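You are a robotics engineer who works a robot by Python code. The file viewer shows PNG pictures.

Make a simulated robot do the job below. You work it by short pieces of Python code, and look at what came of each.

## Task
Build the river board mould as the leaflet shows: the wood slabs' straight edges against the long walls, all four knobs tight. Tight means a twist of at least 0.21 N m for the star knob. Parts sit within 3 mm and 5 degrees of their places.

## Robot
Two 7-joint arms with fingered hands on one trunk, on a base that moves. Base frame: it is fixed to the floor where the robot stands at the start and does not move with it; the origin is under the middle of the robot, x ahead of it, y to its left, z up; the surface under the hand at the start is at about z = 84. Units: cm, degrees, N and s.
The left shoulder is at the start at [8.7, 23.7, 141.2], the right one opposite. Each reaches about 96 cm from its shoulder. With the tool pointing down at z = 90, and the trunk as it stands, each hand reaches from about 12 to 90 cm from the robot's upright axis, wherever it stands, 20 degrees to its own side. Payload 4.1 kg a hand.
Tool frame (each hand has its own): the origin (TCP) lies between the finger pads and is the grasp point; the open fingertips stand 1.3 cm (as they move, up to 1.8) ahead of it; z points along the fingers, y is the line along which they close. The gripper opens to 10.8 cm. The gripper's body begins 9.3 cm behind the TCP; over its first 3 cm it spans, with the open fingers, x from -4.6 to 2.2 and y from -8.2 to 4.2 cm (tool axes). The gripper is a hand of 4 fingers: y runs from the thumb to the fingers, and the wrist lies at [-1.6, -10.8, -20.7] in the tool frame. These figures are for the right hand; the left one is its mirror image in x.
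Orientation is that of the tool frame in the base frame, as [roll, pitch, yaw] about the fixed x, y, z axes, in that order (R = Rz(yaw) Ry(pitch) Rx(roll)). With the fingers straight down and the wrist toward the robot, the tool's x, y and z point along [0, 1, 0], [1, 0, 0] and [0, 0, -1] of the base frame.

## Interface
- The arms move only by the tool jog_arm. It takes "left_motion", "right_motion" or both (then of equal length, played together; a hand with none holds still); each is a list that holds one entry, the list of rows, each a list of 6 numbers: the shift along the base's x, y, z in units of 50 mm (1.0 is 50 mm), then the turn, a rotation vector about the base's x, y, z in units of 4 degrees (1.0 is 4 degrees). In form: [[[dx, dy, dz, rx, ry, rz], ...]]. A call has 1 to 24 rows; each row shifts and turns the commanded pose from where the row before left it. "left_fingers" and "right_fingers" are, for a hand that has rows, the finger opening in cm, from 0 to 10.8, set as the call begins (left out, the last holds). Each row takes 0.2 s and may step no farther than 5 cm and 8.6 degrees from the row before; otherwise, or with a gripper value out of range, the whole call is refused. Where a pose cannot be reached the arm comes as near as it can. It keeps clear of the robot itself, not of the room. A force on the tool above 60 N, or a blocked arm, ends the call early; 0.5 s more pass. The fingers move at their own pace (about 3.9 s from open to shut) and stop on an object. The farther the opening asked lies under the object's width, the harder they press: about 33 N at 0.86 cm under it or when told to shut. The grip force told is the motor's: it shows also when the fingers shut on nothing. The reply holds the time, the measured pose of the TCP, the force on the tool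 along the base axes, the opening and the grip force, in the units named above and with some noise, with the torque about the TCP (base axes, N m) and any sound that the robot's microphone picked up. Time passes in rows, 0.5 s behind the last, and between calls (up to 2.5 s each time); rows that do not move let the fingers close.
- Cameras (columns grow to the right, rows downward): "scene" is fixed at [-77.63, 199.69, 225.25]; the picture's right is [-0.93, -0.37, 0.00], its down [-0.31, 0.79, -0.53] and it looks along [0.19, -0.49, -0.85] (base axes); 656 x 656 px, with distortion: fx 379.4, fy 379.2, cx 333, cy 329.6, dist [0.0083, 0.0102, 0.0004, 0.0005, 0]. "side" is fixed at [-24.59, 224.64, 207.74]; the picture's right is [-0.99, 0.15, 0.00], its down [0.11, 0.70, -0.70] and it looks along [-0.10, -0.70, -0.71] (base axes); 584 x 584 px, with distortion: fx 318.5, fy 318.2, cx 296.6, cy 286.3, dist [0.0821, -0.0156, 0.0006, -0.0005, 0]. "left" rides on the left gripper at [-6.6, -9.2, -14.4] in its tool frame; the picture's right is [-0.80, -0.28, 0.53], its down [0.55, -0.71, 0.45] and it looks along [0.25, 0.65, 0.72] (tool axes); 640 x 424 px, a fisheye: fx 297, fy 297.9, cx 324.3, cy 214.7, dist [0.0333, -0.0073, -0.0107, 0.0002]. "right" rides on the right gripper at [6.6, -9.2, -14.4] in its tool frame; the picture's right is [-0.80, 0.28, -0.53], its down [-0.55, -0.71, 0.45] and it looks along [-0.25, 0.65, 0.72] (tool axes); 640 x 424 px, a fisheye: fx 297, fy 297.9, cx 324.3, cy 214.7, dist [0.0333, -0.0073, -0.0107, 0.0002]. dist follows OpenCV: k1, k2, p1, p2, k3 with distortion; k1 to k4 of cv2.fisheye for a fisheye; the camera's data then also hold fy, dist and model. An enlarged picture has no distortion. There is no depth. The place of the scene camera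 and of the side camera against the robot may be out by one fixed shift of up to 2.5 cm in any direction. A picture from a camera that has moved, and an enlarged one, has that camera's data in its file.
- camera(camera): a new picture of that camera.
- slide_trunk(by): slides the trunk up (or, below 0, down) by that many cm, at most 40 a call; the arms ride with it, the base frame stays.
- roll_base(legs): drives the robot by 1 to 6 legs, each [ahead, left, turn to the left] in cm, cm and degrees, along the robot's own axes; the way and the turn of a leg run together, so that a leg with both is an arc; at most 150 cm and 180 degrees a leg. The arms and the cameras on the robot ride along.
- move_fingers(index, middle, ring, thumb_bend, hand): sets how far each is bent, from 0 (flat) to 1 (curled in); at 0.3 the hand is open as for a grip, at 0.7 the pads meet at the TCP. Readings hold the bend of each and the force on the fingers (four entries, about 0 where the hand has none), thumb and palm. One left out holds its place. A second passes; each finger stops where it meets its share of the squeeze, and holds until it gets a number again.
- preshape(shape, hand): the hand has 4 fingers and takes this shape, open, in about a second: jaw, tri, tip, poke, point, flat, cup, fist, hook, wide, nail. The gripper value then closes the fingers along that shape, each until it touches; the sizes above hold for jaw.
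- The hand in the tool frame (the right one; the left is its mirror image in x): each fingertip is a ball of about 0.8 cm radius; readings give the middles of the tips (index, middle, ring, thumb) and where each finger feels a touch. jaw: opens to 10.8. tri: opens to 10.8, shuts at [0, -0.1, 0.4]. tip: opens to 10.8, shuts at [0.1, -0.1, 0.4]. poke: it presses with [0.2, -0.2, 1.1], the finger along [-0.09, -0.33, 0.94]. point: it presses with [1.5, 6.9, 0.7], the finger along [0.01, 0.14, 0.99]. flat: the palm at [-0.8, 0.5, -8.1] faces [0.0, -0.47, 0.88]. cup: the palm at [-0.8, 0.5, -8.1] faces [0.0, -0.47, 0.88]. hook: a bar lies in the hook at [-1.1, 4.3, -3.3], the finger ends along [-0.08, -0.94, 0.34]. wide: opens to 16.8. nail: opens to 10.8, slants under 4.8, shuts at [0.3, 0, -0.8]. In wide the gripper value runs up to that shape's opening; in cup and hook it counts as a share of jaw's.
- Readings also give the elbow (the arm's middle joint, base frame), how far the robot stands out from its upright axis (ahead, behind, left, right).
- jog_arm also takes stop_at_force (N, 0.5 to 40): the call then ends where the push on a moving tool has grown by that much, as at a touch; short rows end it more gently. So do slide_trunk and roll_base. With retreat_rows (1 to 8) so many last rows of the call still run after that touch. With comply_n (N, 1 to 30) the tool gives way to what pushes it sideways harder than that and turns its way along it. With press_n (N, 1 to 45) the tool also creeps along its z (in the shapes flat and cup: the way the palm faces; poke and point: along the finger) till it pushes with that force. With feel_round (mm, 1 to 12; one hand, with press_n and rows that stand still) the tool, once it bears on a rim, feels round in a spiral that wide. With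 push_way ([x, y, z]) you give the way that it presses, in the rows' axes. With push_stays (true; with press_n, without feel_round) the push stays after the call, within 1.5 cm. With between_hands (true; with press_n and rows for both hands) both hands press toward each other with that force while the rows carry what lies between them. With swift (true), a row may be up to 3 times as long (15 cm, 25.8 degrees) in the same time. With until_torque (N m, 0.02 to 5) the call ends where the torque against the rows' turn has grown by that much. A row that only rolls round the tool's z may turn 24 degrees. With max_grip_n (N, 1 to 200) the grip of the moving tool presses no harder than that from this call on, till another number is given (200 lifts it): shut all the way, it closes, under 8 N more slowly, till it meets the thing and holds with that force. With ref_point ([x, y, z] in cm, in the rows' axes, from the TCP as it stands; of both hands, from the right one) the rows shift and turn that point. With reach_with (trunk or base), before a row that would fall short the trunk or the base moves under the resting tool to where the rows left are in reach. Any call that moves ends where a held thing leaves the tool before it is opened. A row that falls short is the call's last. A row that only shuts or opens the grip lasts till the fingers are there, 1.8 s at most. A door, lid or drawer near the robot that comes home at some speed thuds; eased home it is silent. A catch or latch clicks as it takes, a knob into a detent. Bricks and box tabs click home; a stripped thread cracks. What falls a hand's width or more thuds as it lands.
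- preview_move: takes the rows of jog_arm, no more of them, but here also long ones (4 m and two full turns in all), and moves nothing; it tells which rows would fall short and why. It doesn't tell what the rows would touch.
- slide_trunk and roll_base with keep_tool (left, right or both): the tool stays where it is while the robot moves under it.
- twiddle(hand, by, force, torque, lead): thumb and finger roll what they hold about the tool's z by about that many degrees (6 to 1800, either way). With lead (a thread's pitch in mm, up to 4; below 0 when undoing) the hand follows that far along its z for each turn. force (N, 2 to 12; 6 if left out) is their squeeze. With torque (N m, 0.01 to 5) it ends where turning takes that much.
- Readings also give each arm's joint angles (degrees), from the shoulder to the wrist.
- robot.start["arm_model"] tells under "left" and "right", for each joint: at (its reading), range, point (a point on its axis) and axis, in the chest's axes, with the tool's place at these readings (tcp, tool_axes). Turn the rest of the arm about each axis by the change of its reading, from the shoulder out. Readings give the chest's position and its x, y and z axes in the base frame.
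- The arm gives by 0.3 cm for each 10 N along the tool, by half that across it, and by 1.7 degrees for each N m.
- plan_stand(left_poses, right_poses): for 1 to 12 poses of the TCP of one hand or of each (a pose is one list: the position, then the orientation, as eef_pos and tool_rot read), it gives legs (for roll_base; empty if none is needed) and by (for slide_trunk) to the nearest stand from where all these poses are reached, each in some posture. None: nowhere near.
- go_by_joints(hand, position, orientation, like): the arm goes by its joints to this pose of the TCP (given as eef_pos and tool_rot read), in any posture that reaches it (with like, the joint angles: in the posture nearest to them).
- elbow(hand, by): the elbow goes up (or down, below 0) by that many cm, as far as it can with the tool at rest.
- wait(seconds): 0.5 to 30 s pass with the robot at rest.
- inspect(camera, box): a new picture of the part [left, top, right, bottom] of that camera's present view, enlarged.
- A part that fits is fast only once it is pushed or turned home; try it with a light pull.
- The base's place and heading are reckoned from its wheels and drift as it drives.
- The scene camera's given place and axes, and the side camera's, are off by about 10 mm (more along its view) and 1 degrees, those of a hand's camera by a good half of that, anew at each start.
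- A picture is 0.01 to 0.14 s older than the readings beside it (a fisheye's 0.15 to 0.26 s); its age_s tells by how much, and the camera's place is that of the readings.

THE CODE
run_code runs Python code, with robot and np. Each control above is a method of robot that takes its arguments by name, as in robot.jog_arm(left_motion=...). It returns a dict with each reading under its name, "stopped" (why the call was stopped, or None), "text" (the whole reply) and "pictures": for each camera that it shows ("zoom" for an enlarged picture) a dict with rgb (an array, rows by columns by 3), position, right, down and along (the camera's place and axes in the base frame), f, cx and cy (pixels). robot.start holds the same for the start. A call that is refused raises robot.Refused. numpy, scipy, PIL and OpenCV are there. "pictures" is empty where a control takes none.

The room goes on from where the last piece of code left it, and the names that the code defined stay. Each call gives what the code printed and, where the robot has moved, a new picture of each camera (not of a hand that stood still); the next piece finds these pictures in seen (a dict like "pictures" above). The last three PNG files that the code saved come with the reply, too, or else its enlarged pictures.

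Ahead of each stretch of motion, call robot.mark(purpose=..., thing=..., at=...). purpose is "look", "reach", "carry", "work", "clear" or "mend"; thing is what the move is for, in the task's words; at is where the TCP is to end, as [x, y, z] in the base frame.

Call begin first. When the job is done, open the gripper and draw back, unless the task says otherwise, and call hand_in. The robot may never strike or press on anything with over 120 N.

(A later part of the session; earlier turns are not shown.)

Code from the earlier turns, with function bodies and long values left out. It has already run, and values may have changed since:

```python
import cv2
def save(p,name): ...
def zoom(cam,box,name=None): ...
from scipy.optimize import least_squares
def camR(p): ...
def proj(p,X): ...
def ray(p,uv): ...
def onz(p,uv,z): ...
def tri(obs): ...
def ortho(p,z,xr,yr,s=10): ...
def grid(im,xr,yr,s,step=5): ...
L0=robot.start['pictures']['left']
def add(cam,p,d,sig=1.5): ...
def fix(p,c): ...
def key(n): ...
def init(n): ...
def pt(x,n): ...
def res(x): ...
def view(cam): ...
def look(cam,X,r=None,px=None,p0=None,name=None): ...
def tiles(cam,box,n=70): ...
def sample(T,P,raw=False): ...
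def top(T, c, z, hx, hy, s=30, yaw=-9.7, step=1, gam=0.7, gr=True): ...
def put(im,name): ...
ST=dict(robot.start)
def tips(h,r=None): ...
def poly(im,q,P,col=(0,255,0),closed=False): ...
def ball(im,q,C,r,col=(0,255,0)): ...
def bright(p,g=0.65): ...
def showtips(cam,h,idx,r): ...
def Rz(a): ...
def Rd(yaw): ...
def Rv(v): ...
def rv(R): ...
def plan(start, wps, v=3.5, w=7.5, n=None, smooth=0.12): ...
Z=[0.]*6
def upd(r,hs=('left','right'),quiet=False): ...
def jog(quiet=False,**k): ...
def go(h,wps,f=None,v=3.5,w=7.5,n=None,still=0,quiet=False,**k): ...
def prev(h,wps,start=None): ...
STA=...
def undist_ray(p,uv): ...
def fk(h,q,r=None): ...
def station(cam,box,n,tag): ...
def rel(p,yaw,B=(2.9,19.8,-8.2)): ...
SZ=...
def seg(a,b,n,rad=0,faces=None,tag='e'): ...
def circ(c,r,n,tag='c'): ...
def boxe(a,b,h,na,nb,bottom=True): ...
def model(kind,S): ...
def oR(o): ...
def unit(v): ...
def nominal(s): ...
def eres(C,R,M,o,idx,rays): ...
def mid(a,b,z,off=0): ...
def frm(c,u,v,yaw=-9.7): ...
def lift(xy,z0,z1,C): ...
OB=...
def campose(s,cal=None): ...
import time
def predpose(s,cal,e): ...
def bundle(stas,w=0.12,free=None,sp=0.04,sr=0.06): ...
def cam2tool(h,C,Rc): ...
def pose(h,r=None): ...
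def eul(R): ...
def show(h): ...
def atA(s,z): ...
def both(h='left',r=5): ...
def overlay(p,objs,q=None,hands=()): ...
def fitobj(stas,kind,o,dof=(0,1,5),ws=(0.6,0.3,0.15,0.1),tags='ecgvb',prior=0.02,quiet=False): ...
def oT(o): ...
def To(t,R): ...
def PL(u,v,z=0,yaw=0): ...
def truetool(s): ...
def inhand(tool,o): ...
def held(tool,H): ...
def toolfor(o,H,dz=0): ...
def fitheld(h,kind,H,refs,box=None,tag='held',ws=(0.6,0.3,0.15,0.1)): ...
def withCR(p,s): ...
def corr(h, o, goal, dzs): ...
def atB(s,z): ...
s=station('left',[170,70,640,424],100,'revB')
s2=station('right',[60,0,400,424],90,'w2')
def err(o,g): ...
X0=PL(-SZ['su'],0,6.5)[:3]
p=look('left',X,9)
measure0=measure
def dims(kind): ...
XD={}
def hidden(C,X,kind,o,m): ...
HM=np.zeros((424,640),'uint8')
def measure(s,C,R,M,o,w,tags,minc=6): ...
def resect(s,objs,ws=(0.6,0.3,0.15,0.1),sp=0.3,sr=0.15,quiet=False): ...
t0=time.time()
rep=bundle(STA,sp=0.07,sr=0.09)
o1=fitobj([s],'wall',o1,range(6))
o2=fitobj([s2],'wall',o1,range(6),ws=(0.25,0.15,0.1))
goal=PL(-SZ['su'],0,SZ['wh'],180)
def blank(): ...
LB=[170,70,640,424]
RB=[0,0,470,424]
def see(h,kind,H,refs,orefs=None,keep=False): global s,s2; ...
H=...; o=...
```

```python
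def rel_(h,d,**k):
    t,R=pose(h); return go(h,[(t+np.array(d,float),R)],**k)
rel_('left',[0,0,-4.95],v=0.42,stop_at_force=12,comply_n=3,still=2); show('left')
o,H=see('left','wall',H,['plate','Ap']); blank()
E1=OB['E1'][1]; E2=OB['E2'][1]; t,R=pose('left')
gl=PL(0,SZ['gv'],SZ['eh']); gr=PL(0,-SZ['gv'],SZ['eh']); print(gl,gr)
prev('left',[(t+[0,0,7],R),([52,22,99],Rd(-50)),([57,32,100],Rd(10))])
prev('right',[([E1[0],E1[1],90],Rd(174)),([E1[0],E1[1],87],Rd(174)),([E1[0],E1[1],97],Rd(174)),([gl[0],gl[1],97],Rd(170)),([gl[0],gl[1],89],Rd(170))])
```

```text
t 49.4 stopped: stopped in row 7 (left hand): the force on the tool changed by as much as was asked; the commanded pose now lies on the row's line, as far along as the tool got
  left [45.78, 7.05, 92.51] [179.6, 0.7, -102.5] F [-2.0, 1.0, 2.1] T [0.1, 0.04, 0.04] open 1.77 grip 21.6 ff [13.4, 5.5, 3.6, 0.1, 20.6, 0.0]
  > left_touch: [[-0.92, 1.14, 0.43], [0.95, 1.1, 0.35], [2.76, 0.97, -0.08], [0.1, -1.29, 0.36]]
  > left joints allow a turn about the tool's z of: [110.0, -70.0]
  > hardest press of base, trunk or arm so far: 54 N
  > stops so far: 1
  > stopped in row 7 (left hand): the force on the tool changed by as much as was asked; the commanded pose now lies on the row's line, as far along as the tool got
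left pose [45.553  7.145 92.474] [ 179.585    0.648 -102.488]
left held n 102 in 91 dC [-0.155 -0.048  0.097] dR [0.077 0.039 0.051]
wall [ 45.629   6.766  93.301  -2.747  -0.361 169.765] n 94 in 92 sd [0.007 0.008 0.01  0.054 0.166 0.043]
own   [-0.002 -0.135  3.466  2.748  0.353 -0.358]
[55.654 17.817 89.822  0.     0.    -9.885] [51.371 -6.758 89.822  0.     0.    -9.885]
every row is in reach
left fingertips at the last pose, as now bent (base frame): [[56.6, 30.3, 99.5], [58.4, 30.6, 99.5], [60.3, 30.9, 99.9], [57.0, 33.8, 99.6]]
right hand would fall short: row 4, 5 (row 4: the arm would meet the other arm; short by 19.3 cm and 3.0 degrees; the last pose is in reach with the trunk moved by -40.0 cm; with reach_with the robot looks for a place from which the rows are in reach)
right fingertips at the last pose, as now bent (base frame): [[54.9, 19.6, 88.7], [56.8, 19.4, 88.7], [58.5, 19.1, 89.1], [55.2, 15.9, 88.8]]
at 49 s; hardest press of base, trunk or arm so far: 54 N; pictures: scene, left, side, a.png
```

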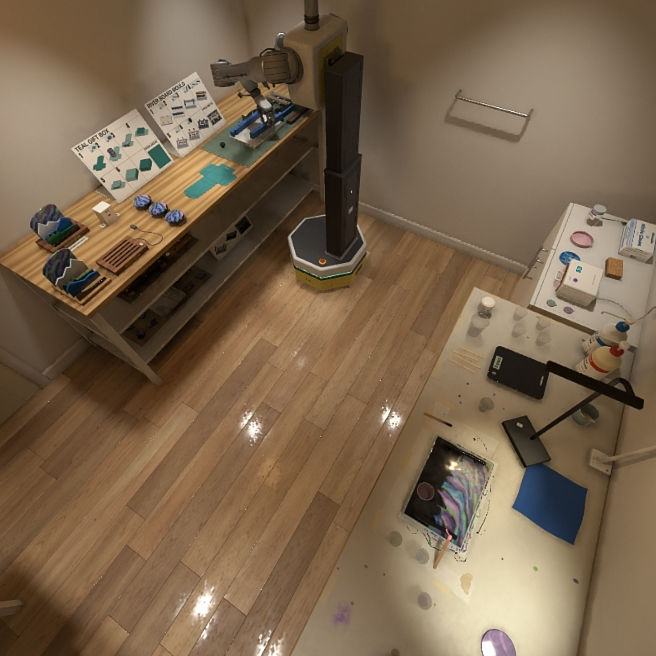

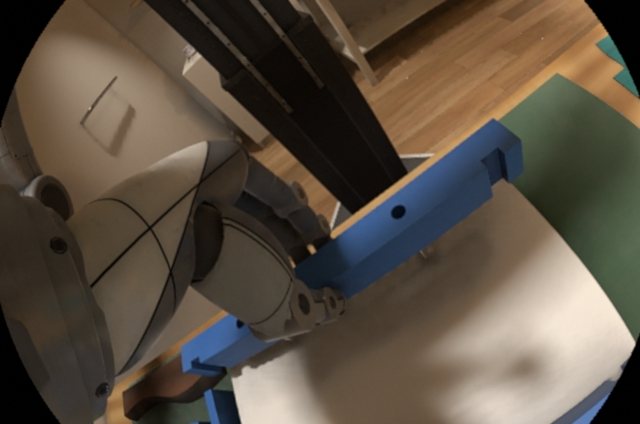

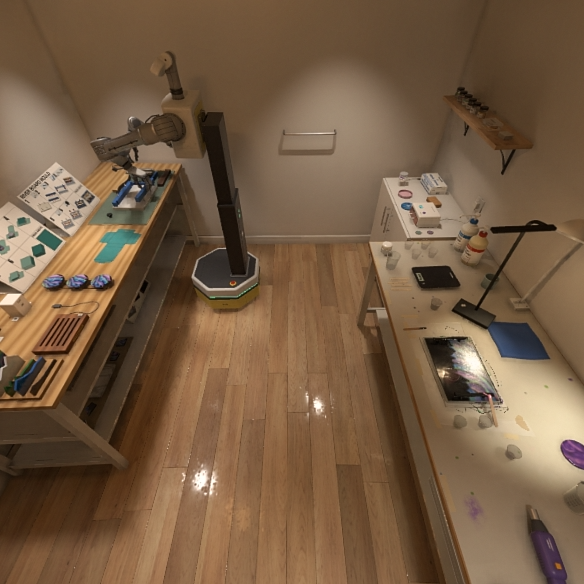

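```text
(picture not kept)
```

```python
robot.mark(purpose='mend',thing='second long wall',at=toolfor(goal,H)[0].tolist())
g2=goal.copy(); g2[0]-=0.02; g2[1]-=0.03
go('left',corr('left',o,g2,[3.95]),v=0.2,w=1.2,still=3)
o,H=see('left','wall',H,['plate','Ap'],['plate','E1','E2','Ap'])
robot.mark(purpose='carry',thing='second long wall',at=toolfor(goal,H)[0].tolist())
if np.abs(err(o,goal)[3])<1.0:
    go('left',corr('left',o,g2,[3.85,3.0]),v=0.18,w=0.6,stop_at_force=5,still=2)
    o,H=see('left','wall',H,['plate','Ap'])
blank()
```

```text
t 51.3 stopped: None
  left [45.8, 7.17, 92.89] [-180.0, -1.9, -102.4] F [-0.3, 1.2, -2.1] T [0.05, 0.0, 0.03] open 1.81 grip 24.1 ff [13.2, 5.9, 3.5, 0.0, 22.4, 0.1]
  > left_mean force: [-0.57, 0.36, -1.34]
  > left_touch: [[-0.89, 1.19, 0.49], [0.94, 1.07, 0.44], [2.85, 1.0, -0.02], [0.09, -1.35, 0.31]]
  > right_mean force: [0.07, 0.01, -0.16]
  > left joints allow a turn about the tool's z of: [120.0, -70.0]
  > hardest press of base, trunk or arm so far: 54 N
  > stops so far: 1
left held n 107 in 97 dC [-0.109 -0.093  0.059] dR [0.076 0.091 0.122]
wall [ 45.658   6.945  93.702   1.035   0.349 170.158] n 93 in 92 sd [0.008 0.009 0.01  0.058 0.182 0.047]
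own   [-0.005  0.047  3.867 -1.035 -0.35   0.04 ]
right other n 285 in 253 dC [ 0.123 -0.077  0.034] dR [-0.09   0.018  0.098]
wall [ 45.697   7.007  93.592   1.011   0.083 170.128] n 102 in 98 sd [0.005 0.021 0.024 0.079 0.613 0.029]
other [ 0.024  0.115  3.757 -1.011 -0.083  0.012]
joint [ 0.01   0.044  3.87  -1.056 -0.123  0.046]
at 51 s; hardest press of base, trunk or arm so far: 54 N; pictures: scene, left, side, a.png
```

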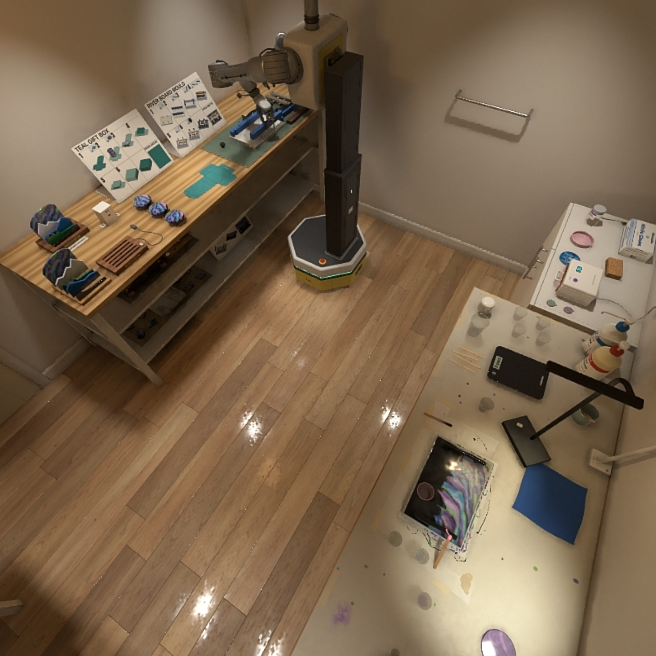

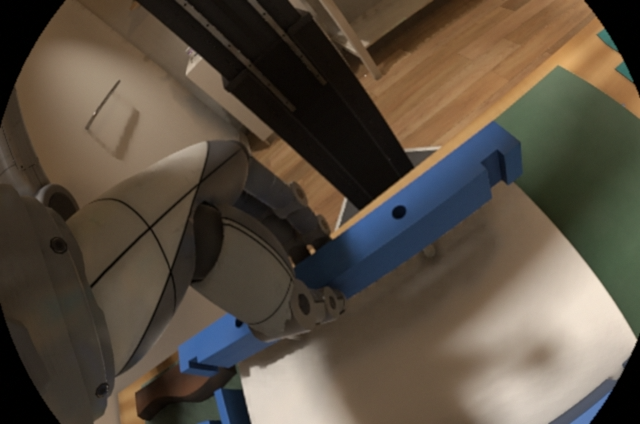

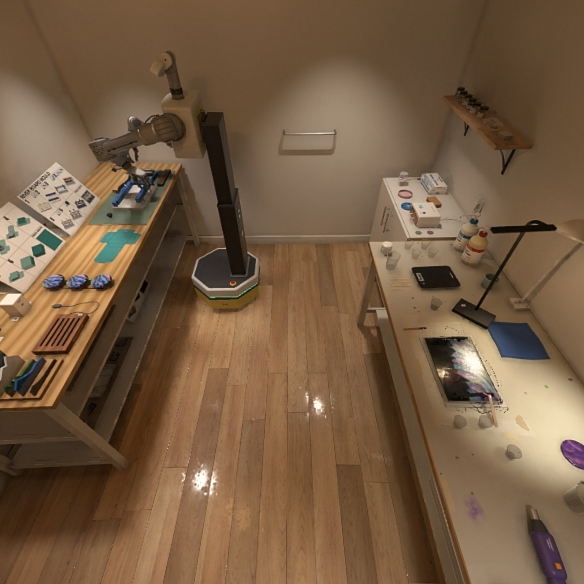

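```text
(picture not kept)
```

```python
go('left',corr('left',o,g2,[3.85,3.0]),v=0.18,w=0.6,stop_at_force=5,still=2)
o,H=see('left','wall',H,['plate','Ap'])
if not ST['stopped'] and abs(err(o,goal)[3])<1.0:
    rel_('left',[0,0,-err(o,goal)[2]-0.1],v=0.42,stop_at_force=8,comply_n=3,still=2)
    o,H=see('left','wall',H,['plate','Ap'])
blank()
```

```text
t 53.0 stopped: stopped in row 6 (left hand): the force on the tool changed by as much as was asked; the commanded pose now lies on the row's line, as far along as the tool got
  left [45.8, 7.2, 92.86] [-179.9, -1.0, -102.3] F [0.3, 1.6, -2.4] T [0.01, 0.02, 0.0] open 1.75 grip 21.8 ff [11.1, 5.2, 3.3, 0.1, 19.9, 0.1]
  > left_touch: [[-0.77, 1.22, 0.44], [0.95, 1.19, 0.42], [2.83, 1.0, 0.04], [0.19, -1.27, 0.3]]
  > left joints allow a turn about the tool's z of: [110.0, -70.0]
  > hardest press of base, trunk or arm so far: 54 N
  > stops so far: 1
  > stopped in row 6 (left hand): the force on the tool changed by as much as was asked; the commanded pose now lies on the row's line, as far along as the tool got
left held n 108 in 94 dC [-0.057 -0.024  0.037] dR [ 0.122  0.115 -0.015]
wall [ 45.637   6.919  93.581   1.208   0.223 170.329] n 95 in 91 sd [0.007 0.009 0.01  0.058 0.165 0.045]
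own   [-0.02   0.017  3.747 -1.208 -0.225  0.212]
at 53 s; hardest press of base, trunk or arm so far: 54 N; pictures: scene, side, a.png
```

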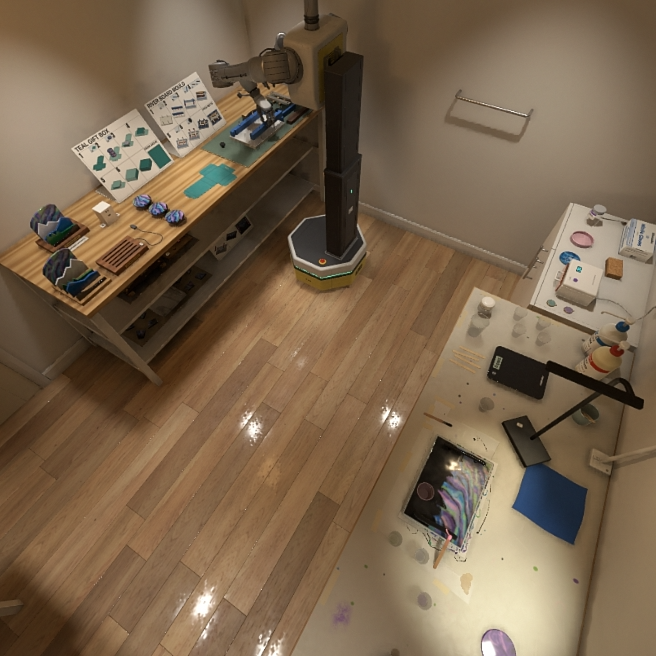

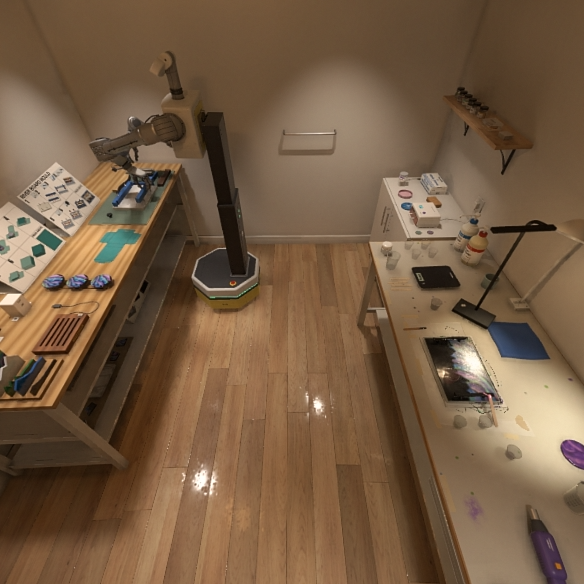

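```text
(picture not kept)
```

```python
g2=goal.copy(); g2[0]-=0.01; g2[1]+=0.0
go('left',corr('left',o,g2,[3.68,3.0]),v=0.15,w=0.5,stop_at_force=6,still=2)
o,H=see('left','wall',H,['plate','Ap'])
if not ST['stopped'] and abs(err(o,goal)[3])<1.2:
    rel_('left',[0,0,-err(o,goal)[2]-0.1],v=0.42,stop_at_force=8,comply_n=3,still=2)
    o,H=see('left','wall',H,['plate','Ap'])
blank()
```

```text
t 55.7 stopped: None
  left [45.81, 7.06, 92.09] [179.9, 0.3, -102.5] F [0.3, 1.4, -2.0] T [0.03, 0.0, 0.02] open 1.75 grip 22.2 ff [12.0, 5.2, 3.0, 0.0, 20.2, 0.1]
  > left_mean force: [-0.09, 0.98, -1.9]
  > left_touch: [[-0.91, 1.21, 0.38], [0.98, 1.08, 0.42], [2.77, 1.0, 0.07], [0.07, -1.27, 0.29]]
  > right_mean force: [-0.26, 0.23, -0.46]
  > left joints allow a turn about the tool's z of: [110.0, -70.0]
  > hardest press of base, trunk or arm so far: 54 N
  > stops so far: 1
left held n 93 in 87 dC [-0.12  -0.056 -0.02 ] dR [ 0.052  0.054 -0.013]
wall [ 45.589   6.842  92.766  -0.369   0.32  170.011] n 94 in 92 sd [0.008 0.01  0.01  0.061 0.176 0.046]
own   [-0.055 -0.066  2.932  0.369 -0.321 -0.103]
t 58.4 stopped: None
  left [45.81, 7.24, 89.09] [179.8, 0.2, -102.4] F [-1.1, 0.3, 0.4] T [-0.02, 0.04, 0.01] open 1.82 grip 23.7 ff [13.5, 6.7, 3.8, 0.1, 22.8, 0.0]
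  > left_mean force: [-0.34, 0.52, 2.25]
  > left_touch: [[-0.86, 1.19, 0.41], [0.9, 1.16, 0.38], [2.75, 0.95, 0.02], [0.1, -1.27, 0.28]]
  > right_mean force: [-0.08, -0.21, -0.3]
  > left joints allow a turn about the tool's z of: [110.0, -70.0]
  > hardest press of base, trunk or arm so far: 54 N
  > stops so far: 1
left held n 80 in 71 dC [-0.21  -0.035  0.048] dR [0.034 0.088 0.07 ]
wall [ 45.628   6.859  89.947  -0.039   0.364 169.932] n 90 in 79 sd [0.008 0.015 0.012 0.086 0.184 0.06 ]
own   [-0.019 -0.043  0.112  0.038 -0.364 -0.182]
at 58 s; hardest press of base, trunk or arm so far: 54 N; pictures: scene, left, side, a.png
```

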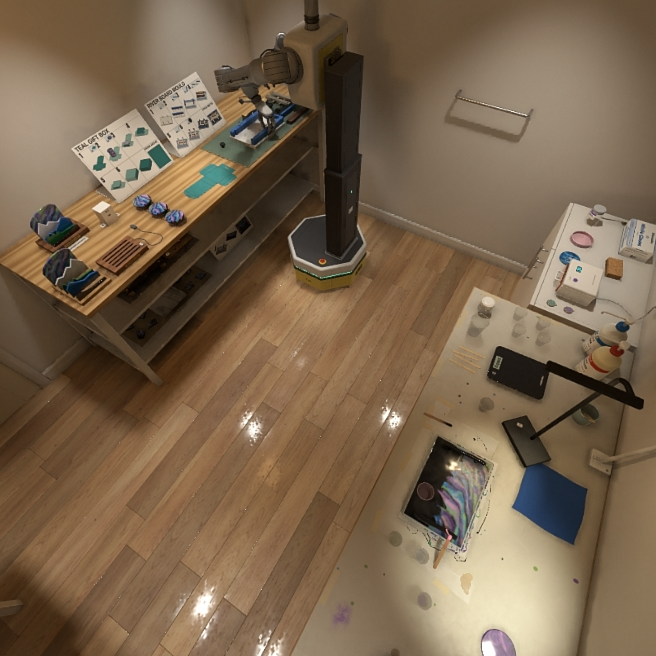

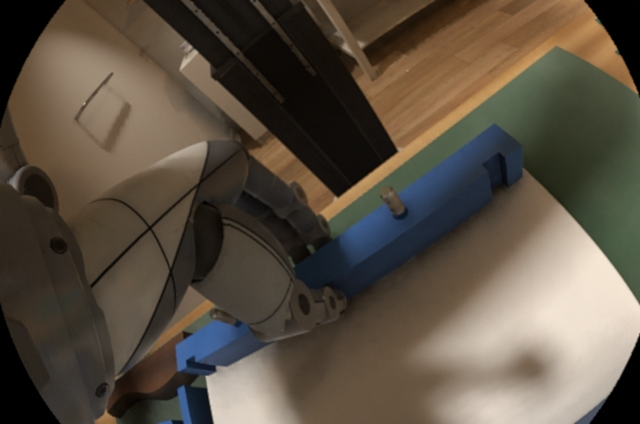

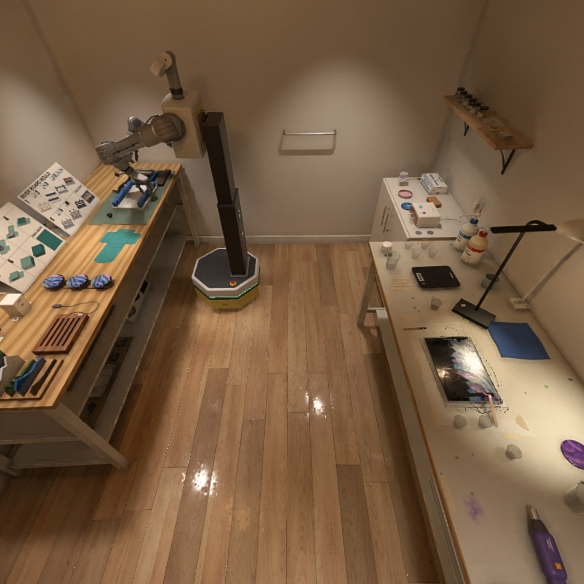

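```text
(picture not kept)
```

```python
OB['Bp']=('wall',goal.copy())
robot.mark(purpose='clear',thing='second long wall',at=[59,37,100])
jog(left=[Z,Z],left_fingers=3.6,quiet=True)
t,R=pose('left')
lr=plan((t,R),[(t+[0,0,6],R),(t+[1,3,9],Rz(10)@R),([54,24,100],Rd(-35)),([59,37,100],Rd(22))],n=21)
go_=lambda c,yaw,dy,z,dx=0:(np.r_[(np.r_[c[:2],0]+Rd(yaw)@[dx,dy,0])[:2],z],Rd(yaw))
rr=[Z]*7+plan(pose('right'),[go_(E1,175.5,-0.25,94),go_(E1,175.5,-0.25,90.6)],n=14)
jog(left=lr+[Z]*3,right=rr+[Z]*3,right_fingers=2.0); print(ST['right_elbow'],ST['stands out'],ST['left_elbow'],ST['right_joint angles'])
sl=station('left',[200,0,640,424],100,'park'); sl['objs']=['plate','Ap','Bp']; resect(sl,sl['objs'])
s=station('right',RB,100,'hE1'); s['objs']=['plate','Ap','Bp','E1','E2']; resect(s,s['objs']); fitobj([s],'end',E1); print(E1)
T=tips('right')[[0,1,3]].mean(0)
put(np.hstack([overlay(look(c,T,r),['Ap','Bp','E1','plate'],hands=['right']) for c,r in(('right',9),('left',9),('side',12))]),'b.png')
```

```text
t 65.6 stopped: None
  left [59.0, 36.93, 99.68] [-179.8, -0.1, 21.9] F [0.5, -0.4, -0.2] T [0.04, -0.01, -0.02] open 3.66 grip 0.2 ff [0.0, 0.0, 0.1, 0.1, 0.0, 0.0]
  right [51.23, -11.76, 90.83] [-179.9, 0.4, 175.6] F [0.6, 0.3, 0.0] T [0.02, 0.01, 0.01] open 1.94 grip 0.0 ff [0.0, 0.0, 0.0, 0.0, 0.0, 0.0]
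  > left_mean force: [-0.09, 0.03, 0.21]
  > right_mean force: [-0.07, 0.04, -0.14]
  > left joints allow a turn about the tool's z of: [0.0, -150.0]
  > right joints allow a turn about the tool's z of: [100.0, -200.0]
  > hardest press of base, trunk or arm so far: 54 N
  > stops so far: 1
[17.17, -23.04, 108.6] [60.5, 28.9, 64.2, 48.2] [38.7, 71.31, 138.4] [16.4, 27.8, -13.2, 98.2, 66.7, -92.5, -67.0]
left park n 355 in 247 dC [-0.092 -0.128 -0.096] dR [-0.158 -0.171  0.005]
right hE1 n 251 in 191 dC [ 0.194 -0.035 -0.023] dR [-0.029  0.053  0.11 ]
end [ 51.264 -11.473  87.744   0.      0.     -5.727] n 39 in 39 sd [0.007 0.009 0.137]
[ 51.26  -11.472  87.744   0.      0.     -5.81 ]
at 66 s; hardest press of base, trunk or arm so far: 54 N; pictures: scene, right, left, side, b.png
```

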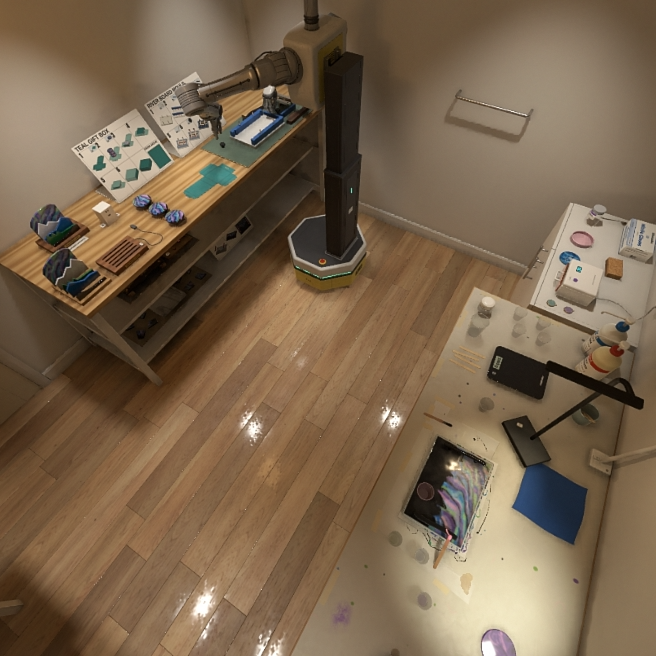

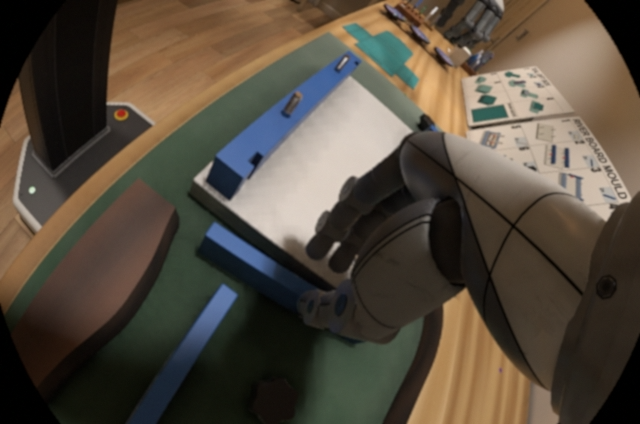

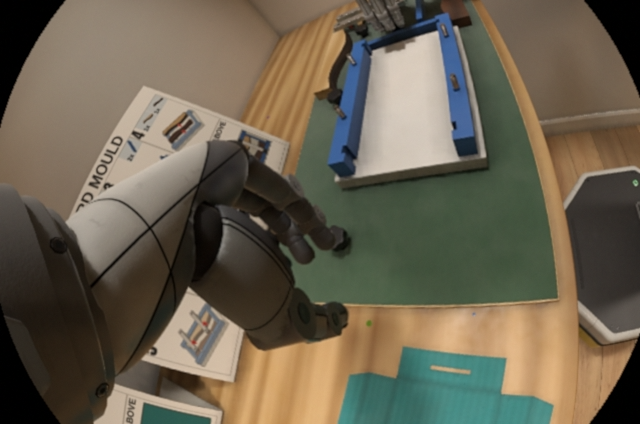

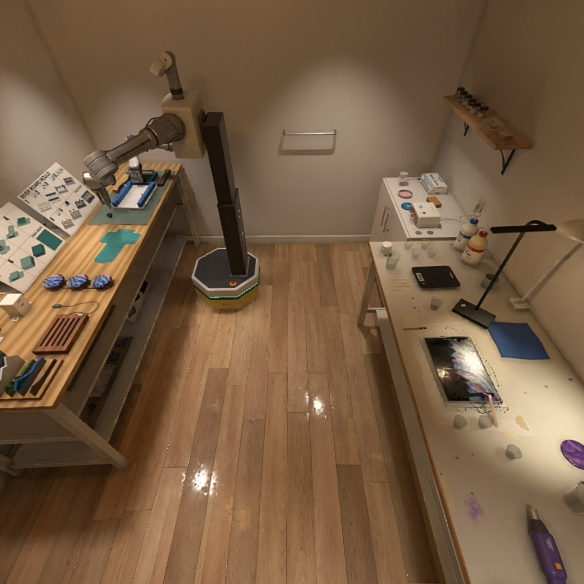

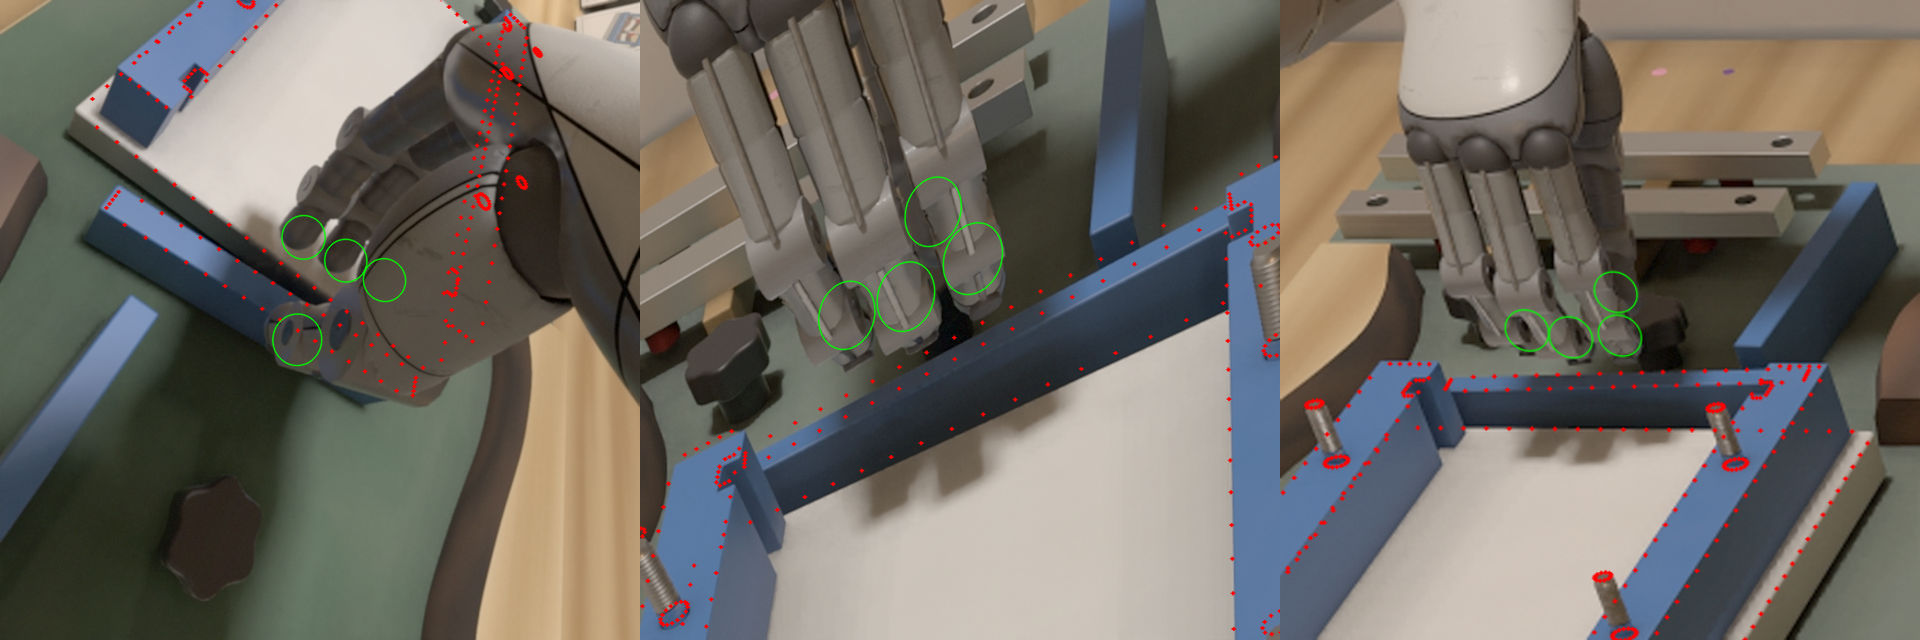

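```python
rep=bundle(STA,sp=0.07,sr=0.09); rep()
E1=OB['E1'][1]; E2=OB['E2'][1]
robot.mark(purpose='reach',thing='first end wall',at=go_(E1,175.5,-0.25,87.6)[0].tolist())
go('right',[go_(E1,175.5,-0.2,89.2),go_(E1,175.5,-0.25,87.55)],v=0.4,stop_at_force=2.5,still=2); show('right')
T=tips('right')[[0,1,3]].mean(0)
put(np.hstack([overlay(look(c,T,r),[],hands=[]) for c,r in(('right',5),('left',6),('side',8))]),'b.png')
```

```text
left start [0.001 0.007 0.024] [-0.012  0.041 -0.057]
right start [ 0.001 -0.005 -0.009] [-0.008 -0.028  0.057]
left m1 [-0.003  0.035  0.023] [ 0.037 -0.007  0.03 ]
right m1 [ 0.004 -0.038 -0.018] [-0.046  0.003 -0.049]
left m2 [ 0.013 -0.009  0.027] [-0.014 -0.006 -0.017]
right m2 [-0.073  0.074  0.039] [ 0.026 -0.001 -0.03 ]
left hA [ 0.042 -0.001 -0.099] [-0.015 -0.03   0.036]
left held [ 0.038 -0.     0.009] [ 0.049  0.017 -0.042]
right w1 [-0.038  0.065  0.   ] [0.067 0.005 0.003]
left hB [-0.136 -0.008  0.029] [0.031 0.109 0.061]
left revB [ 0.015 -0.008  0.016] [ 0.061 -0.     0.02 ]
right w2 [ 0.057 -0.037  0.011] [ 0.005  0.039 -0.045]
left park [-0.    -0.064 -0.024] [-0.117 -0.034 -0.036]
right hE1 [ 0.081 -0.011 -0.023] [-0.051 -0.042  0.047]
left [ 0.091 -0.109 -0.48   0.079  0.258 -0.142] [0.134 0.114 0.177 0.058 0.053 0.069]
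right [ 0.076 -0.085  0.373 -0.3   -0.311  0.399] [0.139 0.12  0.183 0.06  0.056 0.072]
{0: array([ 0.103,  0.122,  0.003, -0.002,  0.005,  0.037]), 1: array([ 0.014, -0.449,  0.093,  0.329, -0.108, -0.087]), 2: array([-0.,  0., -0., -0.,  0.,  0.])}
{'pw': 9.977, 'pl': 14.99, 'su': 7.997, 'sv': 6.498, 'sh': 5.596, 'sr': 0.393, 'st': 0.304, 'ph': 2.11, 'ww': 1.201, 'wl': 14.483, 'wv': 6.504, 'wr': 0.439, 'wh': 3.187, 'gv': 12.499, 'gw': 0.641, 'gd': 0.596, 'el': 7.313, 'ew': 0.587, 'eh': 3.155, 'bl': 9.473, 'bw': 1.087, 'bu': 8.002, 'br': 0.478, 'bh': 1.168} {'zm': np.float64(84.52160444158959), 'zb': np.float64(87.27127112447192)} [0.244 0.244]
A [69.171 17.219 87.709  0.     0.    -8.27 ] [0.041 0.042 0.087]
A2 [68.256 20.087 87.709  0.     0.    -8.313] [0.043 0.043 0.112]
Ap [61.379  4.196 89.819  0.     0.    -9.873] [0.037 0.038 0.087]
B [72.934 13.59  87.709  0.     0.    -8.686] [0.043 0.044 0.086]
Bp [ 45.645   6.863  89.819   0.      0.    169.942] [0.037 0.04  0.087]
E1 [ 51.242 -11.512  87.677   0.      0.     -5.833] [0.047 0.047 0.09 ]
E2 [  45.348  -20.942   87.677    0.       0.    -101.323] [0.058 0.058 0.094]
b1 [ 56.956 -29.197  87.271   0.      0.     -8.314] [0.068 0.064 0.092]
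b2 [ 56.171 -34.544  87.271   0.      0.     -8.335] [0.075 0.07  0.093]
plate [53.507  5.529 86.632  0.     0.    -9.919] [0.035 0.036 0.085]
t 68.1 stopped: None
  right [51.09, -12.16, 87.51] [179.7, 0.0, 175.6] F [0.4, -0.5, -0.3] T [-0.03, 0.03, 0.02] open 1.94 grip 0.2 ff [0.1, 0.0, 0.0, 0.1, 0.1, 0.0]
  > left_mean force: [0.2, 0.08, 0.05]
  > right_mean force: [-0.51, 0.3, 0.53]
  > right joints allow a turn about the tool's z of: [100.0, -200.0]
  > hardest press of base, trunk or arm so far: 54 N
  > stops so far: 1
right pose [ 51.116 -12.001  87.562] [179.69   -0.073 175.606]
at 68 s; hardest press of base, trunk or arm so far: 54 N; pictures: scene, right, side, b.png
```

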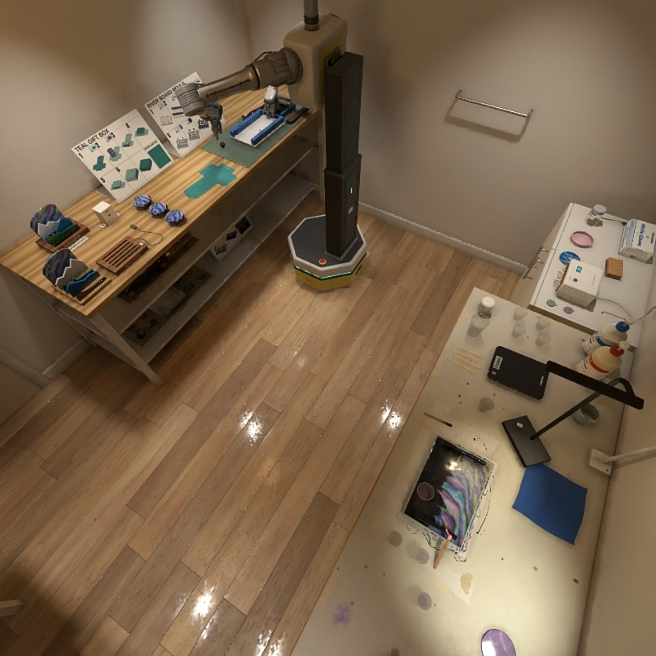

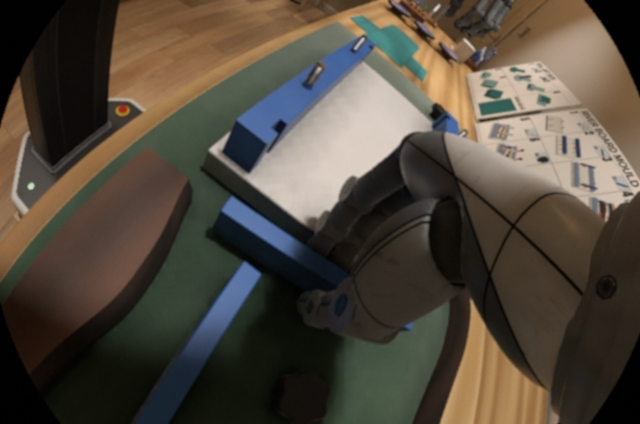

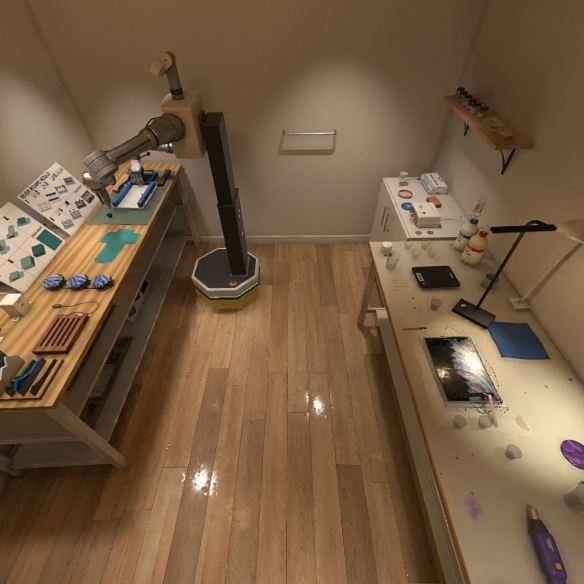

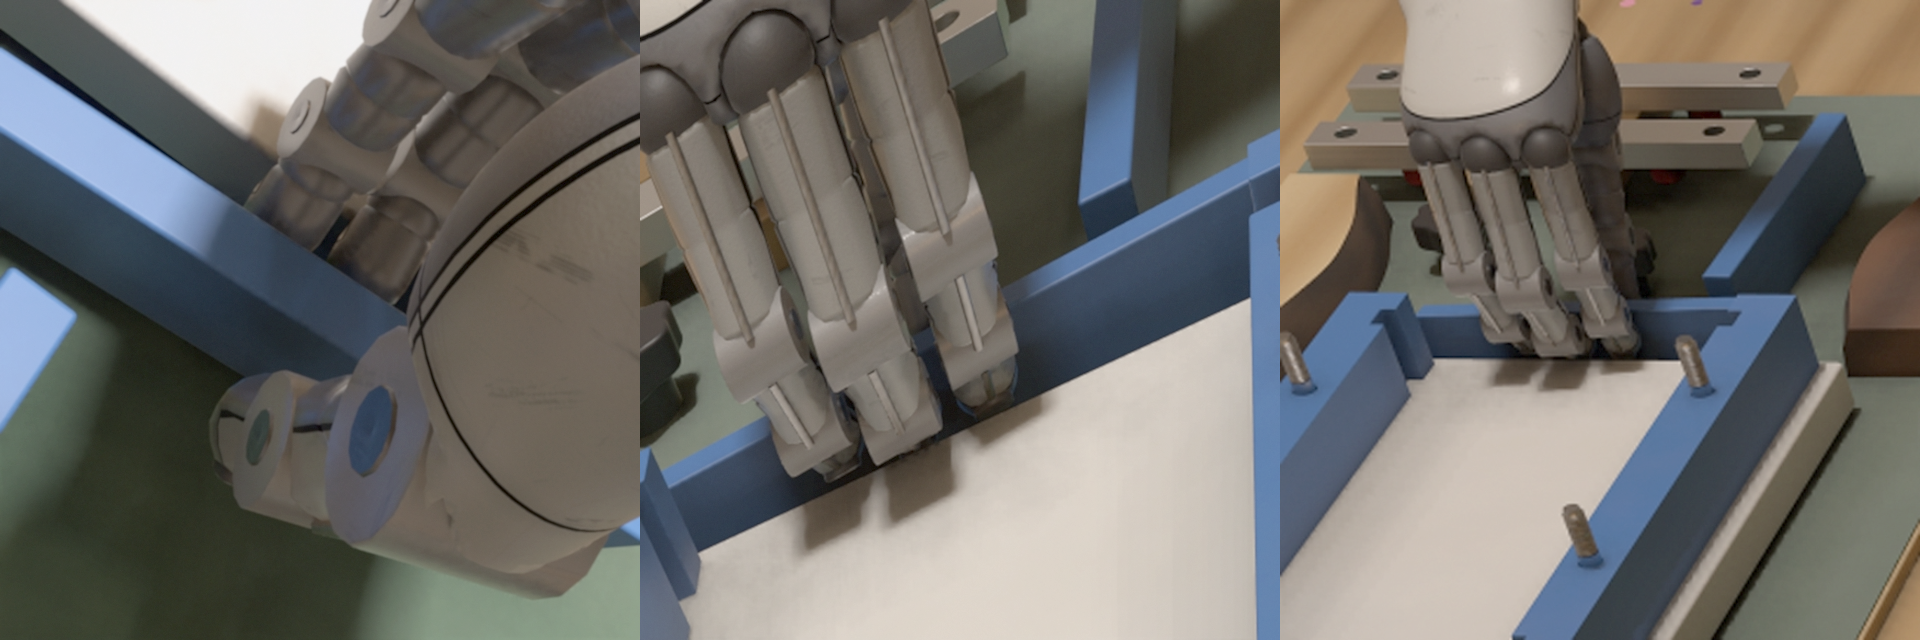

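```python
jog(right=[[0.005,0.02,-0.02,0,0,0],[0.005,0.025,-0.015,0,0,0],[0,0.01,0,0,0,0],Z,Z,Z],right_fingers=0.2,max_grip_n=18); show('right'); print(ST['right_fingertips'])
goal=E1.copy(); H=inhand(pose('right'),E1)
o,H=see('right','end',H,['plate','Bp','E2'],['plate','Ap','Bp']); print(H[0])
T=tips('right')[[0,1,3]].mean(0)
put(np.hstack([overlay(look(c,T,r),[('end',o)],hands=[]) for c,r in(('right',8),('left',8),('side',10))]),'b.png')
```

```text
t 69.8 stopped: None
  right [51.18, -11.91, 87.33] [179.7, 0.0, 175.5] F [-0.6, -0.3, 0.3] T [0.03, 0.0, -0.03] open 0.8 grip 18.1 ff [10.5, 4.2, 2.9, 0.0, 16.9, 0.0]
  > left_mean force: [0.04, -0.08, 0.08]
  > right_mean force: [0.1, -0.13, 0.46]
  > right_touch: [[1.01, 0.66, 0.43], [-0.87, 0.81, 0.31], [-2.73, 0.4, 0.1], [0.03, -0.58, 0.27]]
  > right joints allow a turn about the tool's z of: [100.0, -200.0]
  > hardest press of base, trunk or arm so far: 54 N
  > stops so far: 1
right pose [ 51.165 -11.743  87.26 ] [179.678  -0.11  175.555]
[[0.88, 1.21, 0.42], [-0.92, 1.3, 0.33], [-2.78, 0.98, -0.03], [0.17, -1.06, 0.31]]
right held n 230 in 184 dC [-0.01   0.085  0.023] dR [-0.038 -0.114  0.066]
end [ 51.186 -11.825  87.674   3.176  -0.541 -10.01 ] n 39 in 39 sd [0.014 0.037 0.048 0.295 0.516 0.328]
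own   [-0.002 -0.318 -0.003  3.193 -0.43  -4.161]
left other n 302 in 246 dC [-0.073 -0.119 -0.134] dR [0.05  0.079 0.034]
end [ 51.389 -10.549  88.32    0.513  -0.279  -9.988] n 22 in 20 sd [0.991 0.502 0.248 0.658 0.47  0.894]
other [-0.021  0.974  0.643  0.523 -0.261 -4.153]
joint [ 0.012 -0.31  -0.005  2.987 -0.154 -4.004]
[-0.025 -0.161 -0.385]
at 70 s; hardest press of base, trunk or arm so far: 54 N; pictures: scene, right, side, b.png
```

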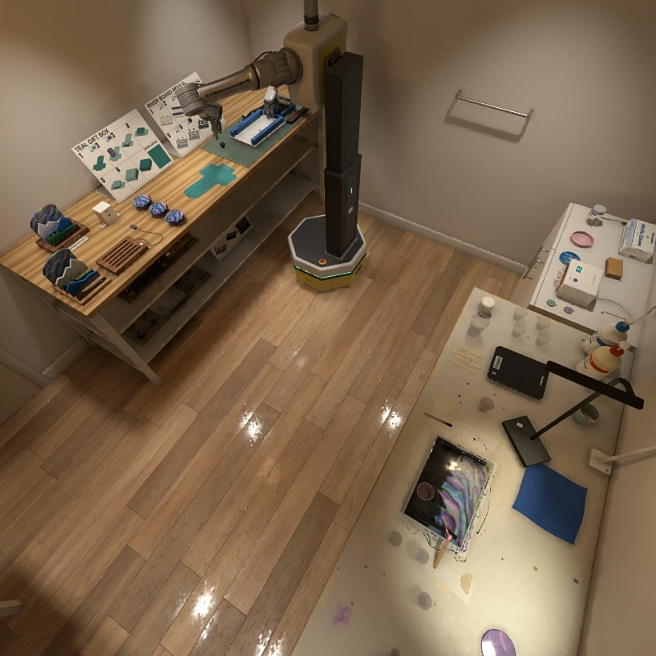

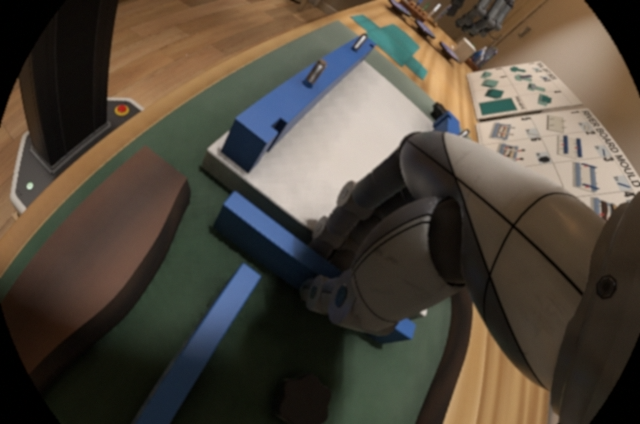

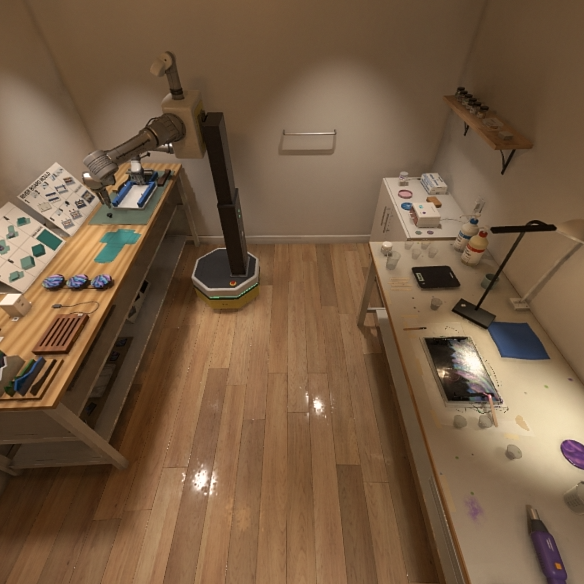

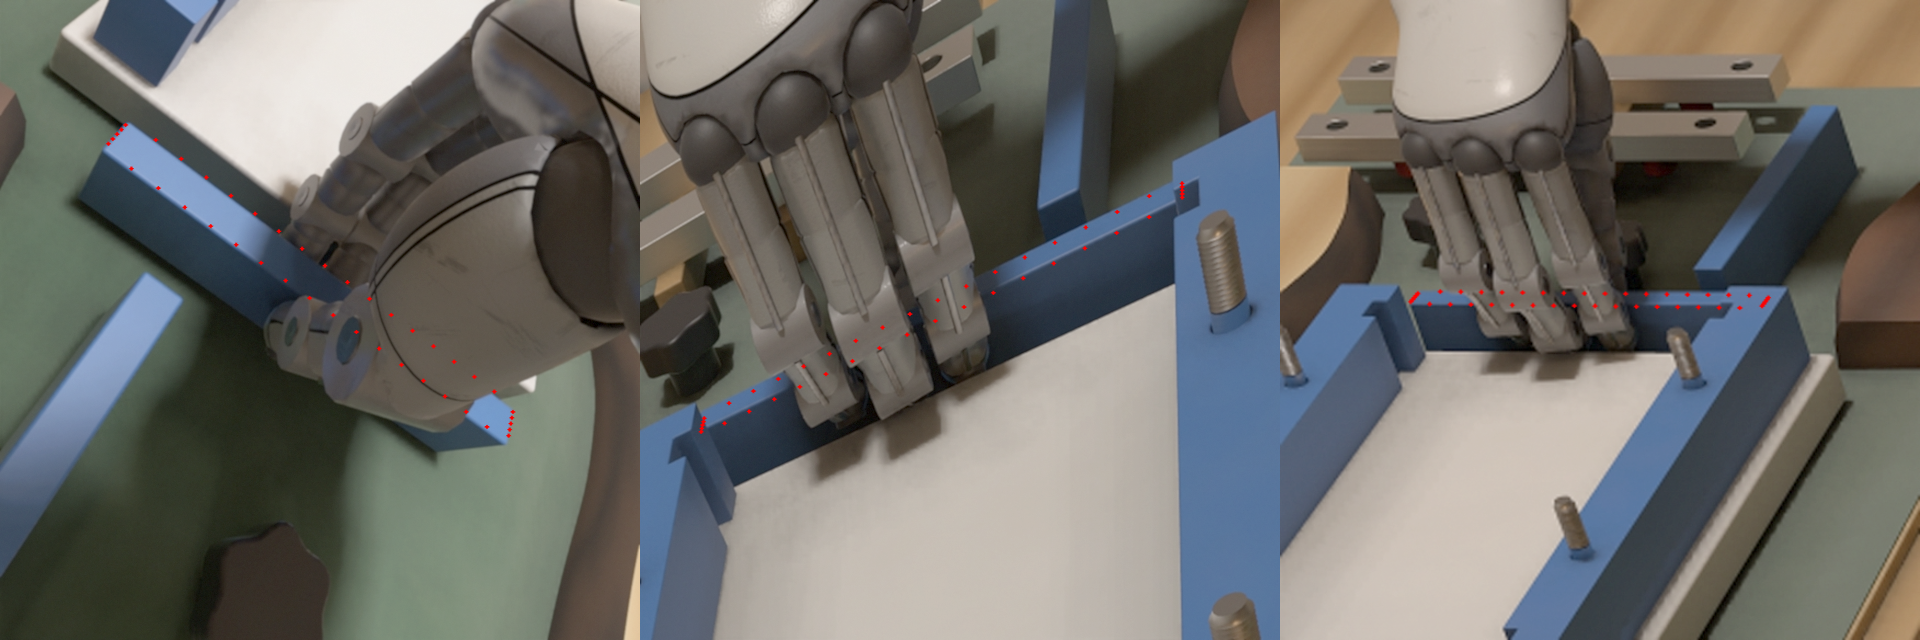

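```python
def endpose(vc,dv,dz,th,du=0,yaw=0):
    # end wall leaning th deg; its low bottom edge dv from the groove's right face and dz over the wall tops
    p=PL(du,vc-SZ['gw']+dv,SZ['wh']+dz,yaw); R=Rz(p[5])@Rv([th,0,0])
    return To(p[:3]-R@[0,-0.6,-SZ['eh']],R)
def grooves(sg):
    p=OB['plate'][1]; out=[]
    for k,m in(('Ap',1),('Bp',-1)):
        w=OB[k][1]; out.append(Rz(-p[5])@(w[:3]+oR(w)@[-SZ['ww']+SZ['gd'],m*sg*SZ['gv'],0]-p[:3]))
    return np.array(out)
gg=grooves(1); print(gg); vc=gg[:,1].mean(); du=gg[:,0].mean()
goal=endpose(vc,0.3,0.45,10,du); t,R=pose('right'); tg,Rg=toolfor(goal,H)
robot.mark(purpose='carry',thing='first end wall',at=toolfor(endpose(vc,0.04,-3.2,0,du),H)[0].tolist())
wps=[(t+[0,-0.2,5],R),(np.r_[t[:2]+[0.2,2],97],R),(np.r_[tg[:2]-[0.2,1],96.5],Rg),(tg,Rg)]
r=prev('right',wps)
if 'every row is in reach' in r['text']:
    go('right',wps,v=3,still=4); print(ST['right_elbow'])
    o,H=see('right','end',H,['plate','Bp','Ap'],['plate','Ap','Bp']); print(H[0])
    put(np.hstack([overlay(p,[('end',o),'Ap','Bp'],q and withCR(p,q)) for p,q in((look('right',o[:3]-[2,0,2],9),s),(look('left',o[:3]-[0,0,2],10),s2),(look('side',o[:3]-[0,0,2],12),None))]),'b.png')
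```

```text
[[ 7.369 12.542  3.187]
 [-7.34  12.458  3.187]]
every row is in reach
right fingertips at the last pose, as now bent (base frame): [[54.8, 18.9, 93.0], [56.6, 18.8, 93.0], [58.5, 18.4, 93.4], [55.4, 16.6, 92.8]]
t 74.1 stopped: None
  right [55.79, 17.6, 93.1] [173.0, 0.1, 175.6] F [0.3, 0.6, 0.2] T [0.01, 0.0, -0.04] open 0.85 grip 18.1 ff [9.6, 3.6, 1.9, 0.0, 15.4, 0.0]
  > left_mean force: [-0.01, -0.23, 0.09]
  > right_mean force: [-0.01, -0.03, -0.51]
  > right_touch: [[0.73, 0.81, 0.32], [-0.95, 0.54, 0.42], [-2.67, 0.39, -0.02], [0.03, -0.46, 0.28]]
  > right joints allow a turn about the tool's z of: [60.0, -170.0]
  > hardest press of base, trunk or arm so far: 54 N
  > stops so far: 1
[25.99, -11.88, 108.5]
right held n 131 in 103 dC [-0.047  0.098  0.042] dR [-0.034 -0.015  0.077]
end [ 55.676  17.75   93.498   8.502  -0.818 -10.848] n 41 in 39 sd [0.017 0.046 0.05  0.346 0.581 0.428]
own   [ 0.016  0.211  0.017 -1.504 -0.806 -0.94 ]
left other n 213 in 155 dC [-0.172 -0.149 -0.122] dR [ 0.089 -0.045  0.098]
end [55.558 17.55  93.529  8.332 -1.177 -9.164] n 64 in 55 sd [0.014 0.064 0.055 0.371 0.307 0.319]
other [-0.065 -0.007  0.049 -1.66  -1.188  0.737]
joint [ 0.021  0.088  0.128 -1.476  0.121 -0.525]
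[-0.026 -0.111 -0.323]
at 74 s; hardest press of base, trunk or arm so far: 54 N; pictures: scene, right, side, b.png
```

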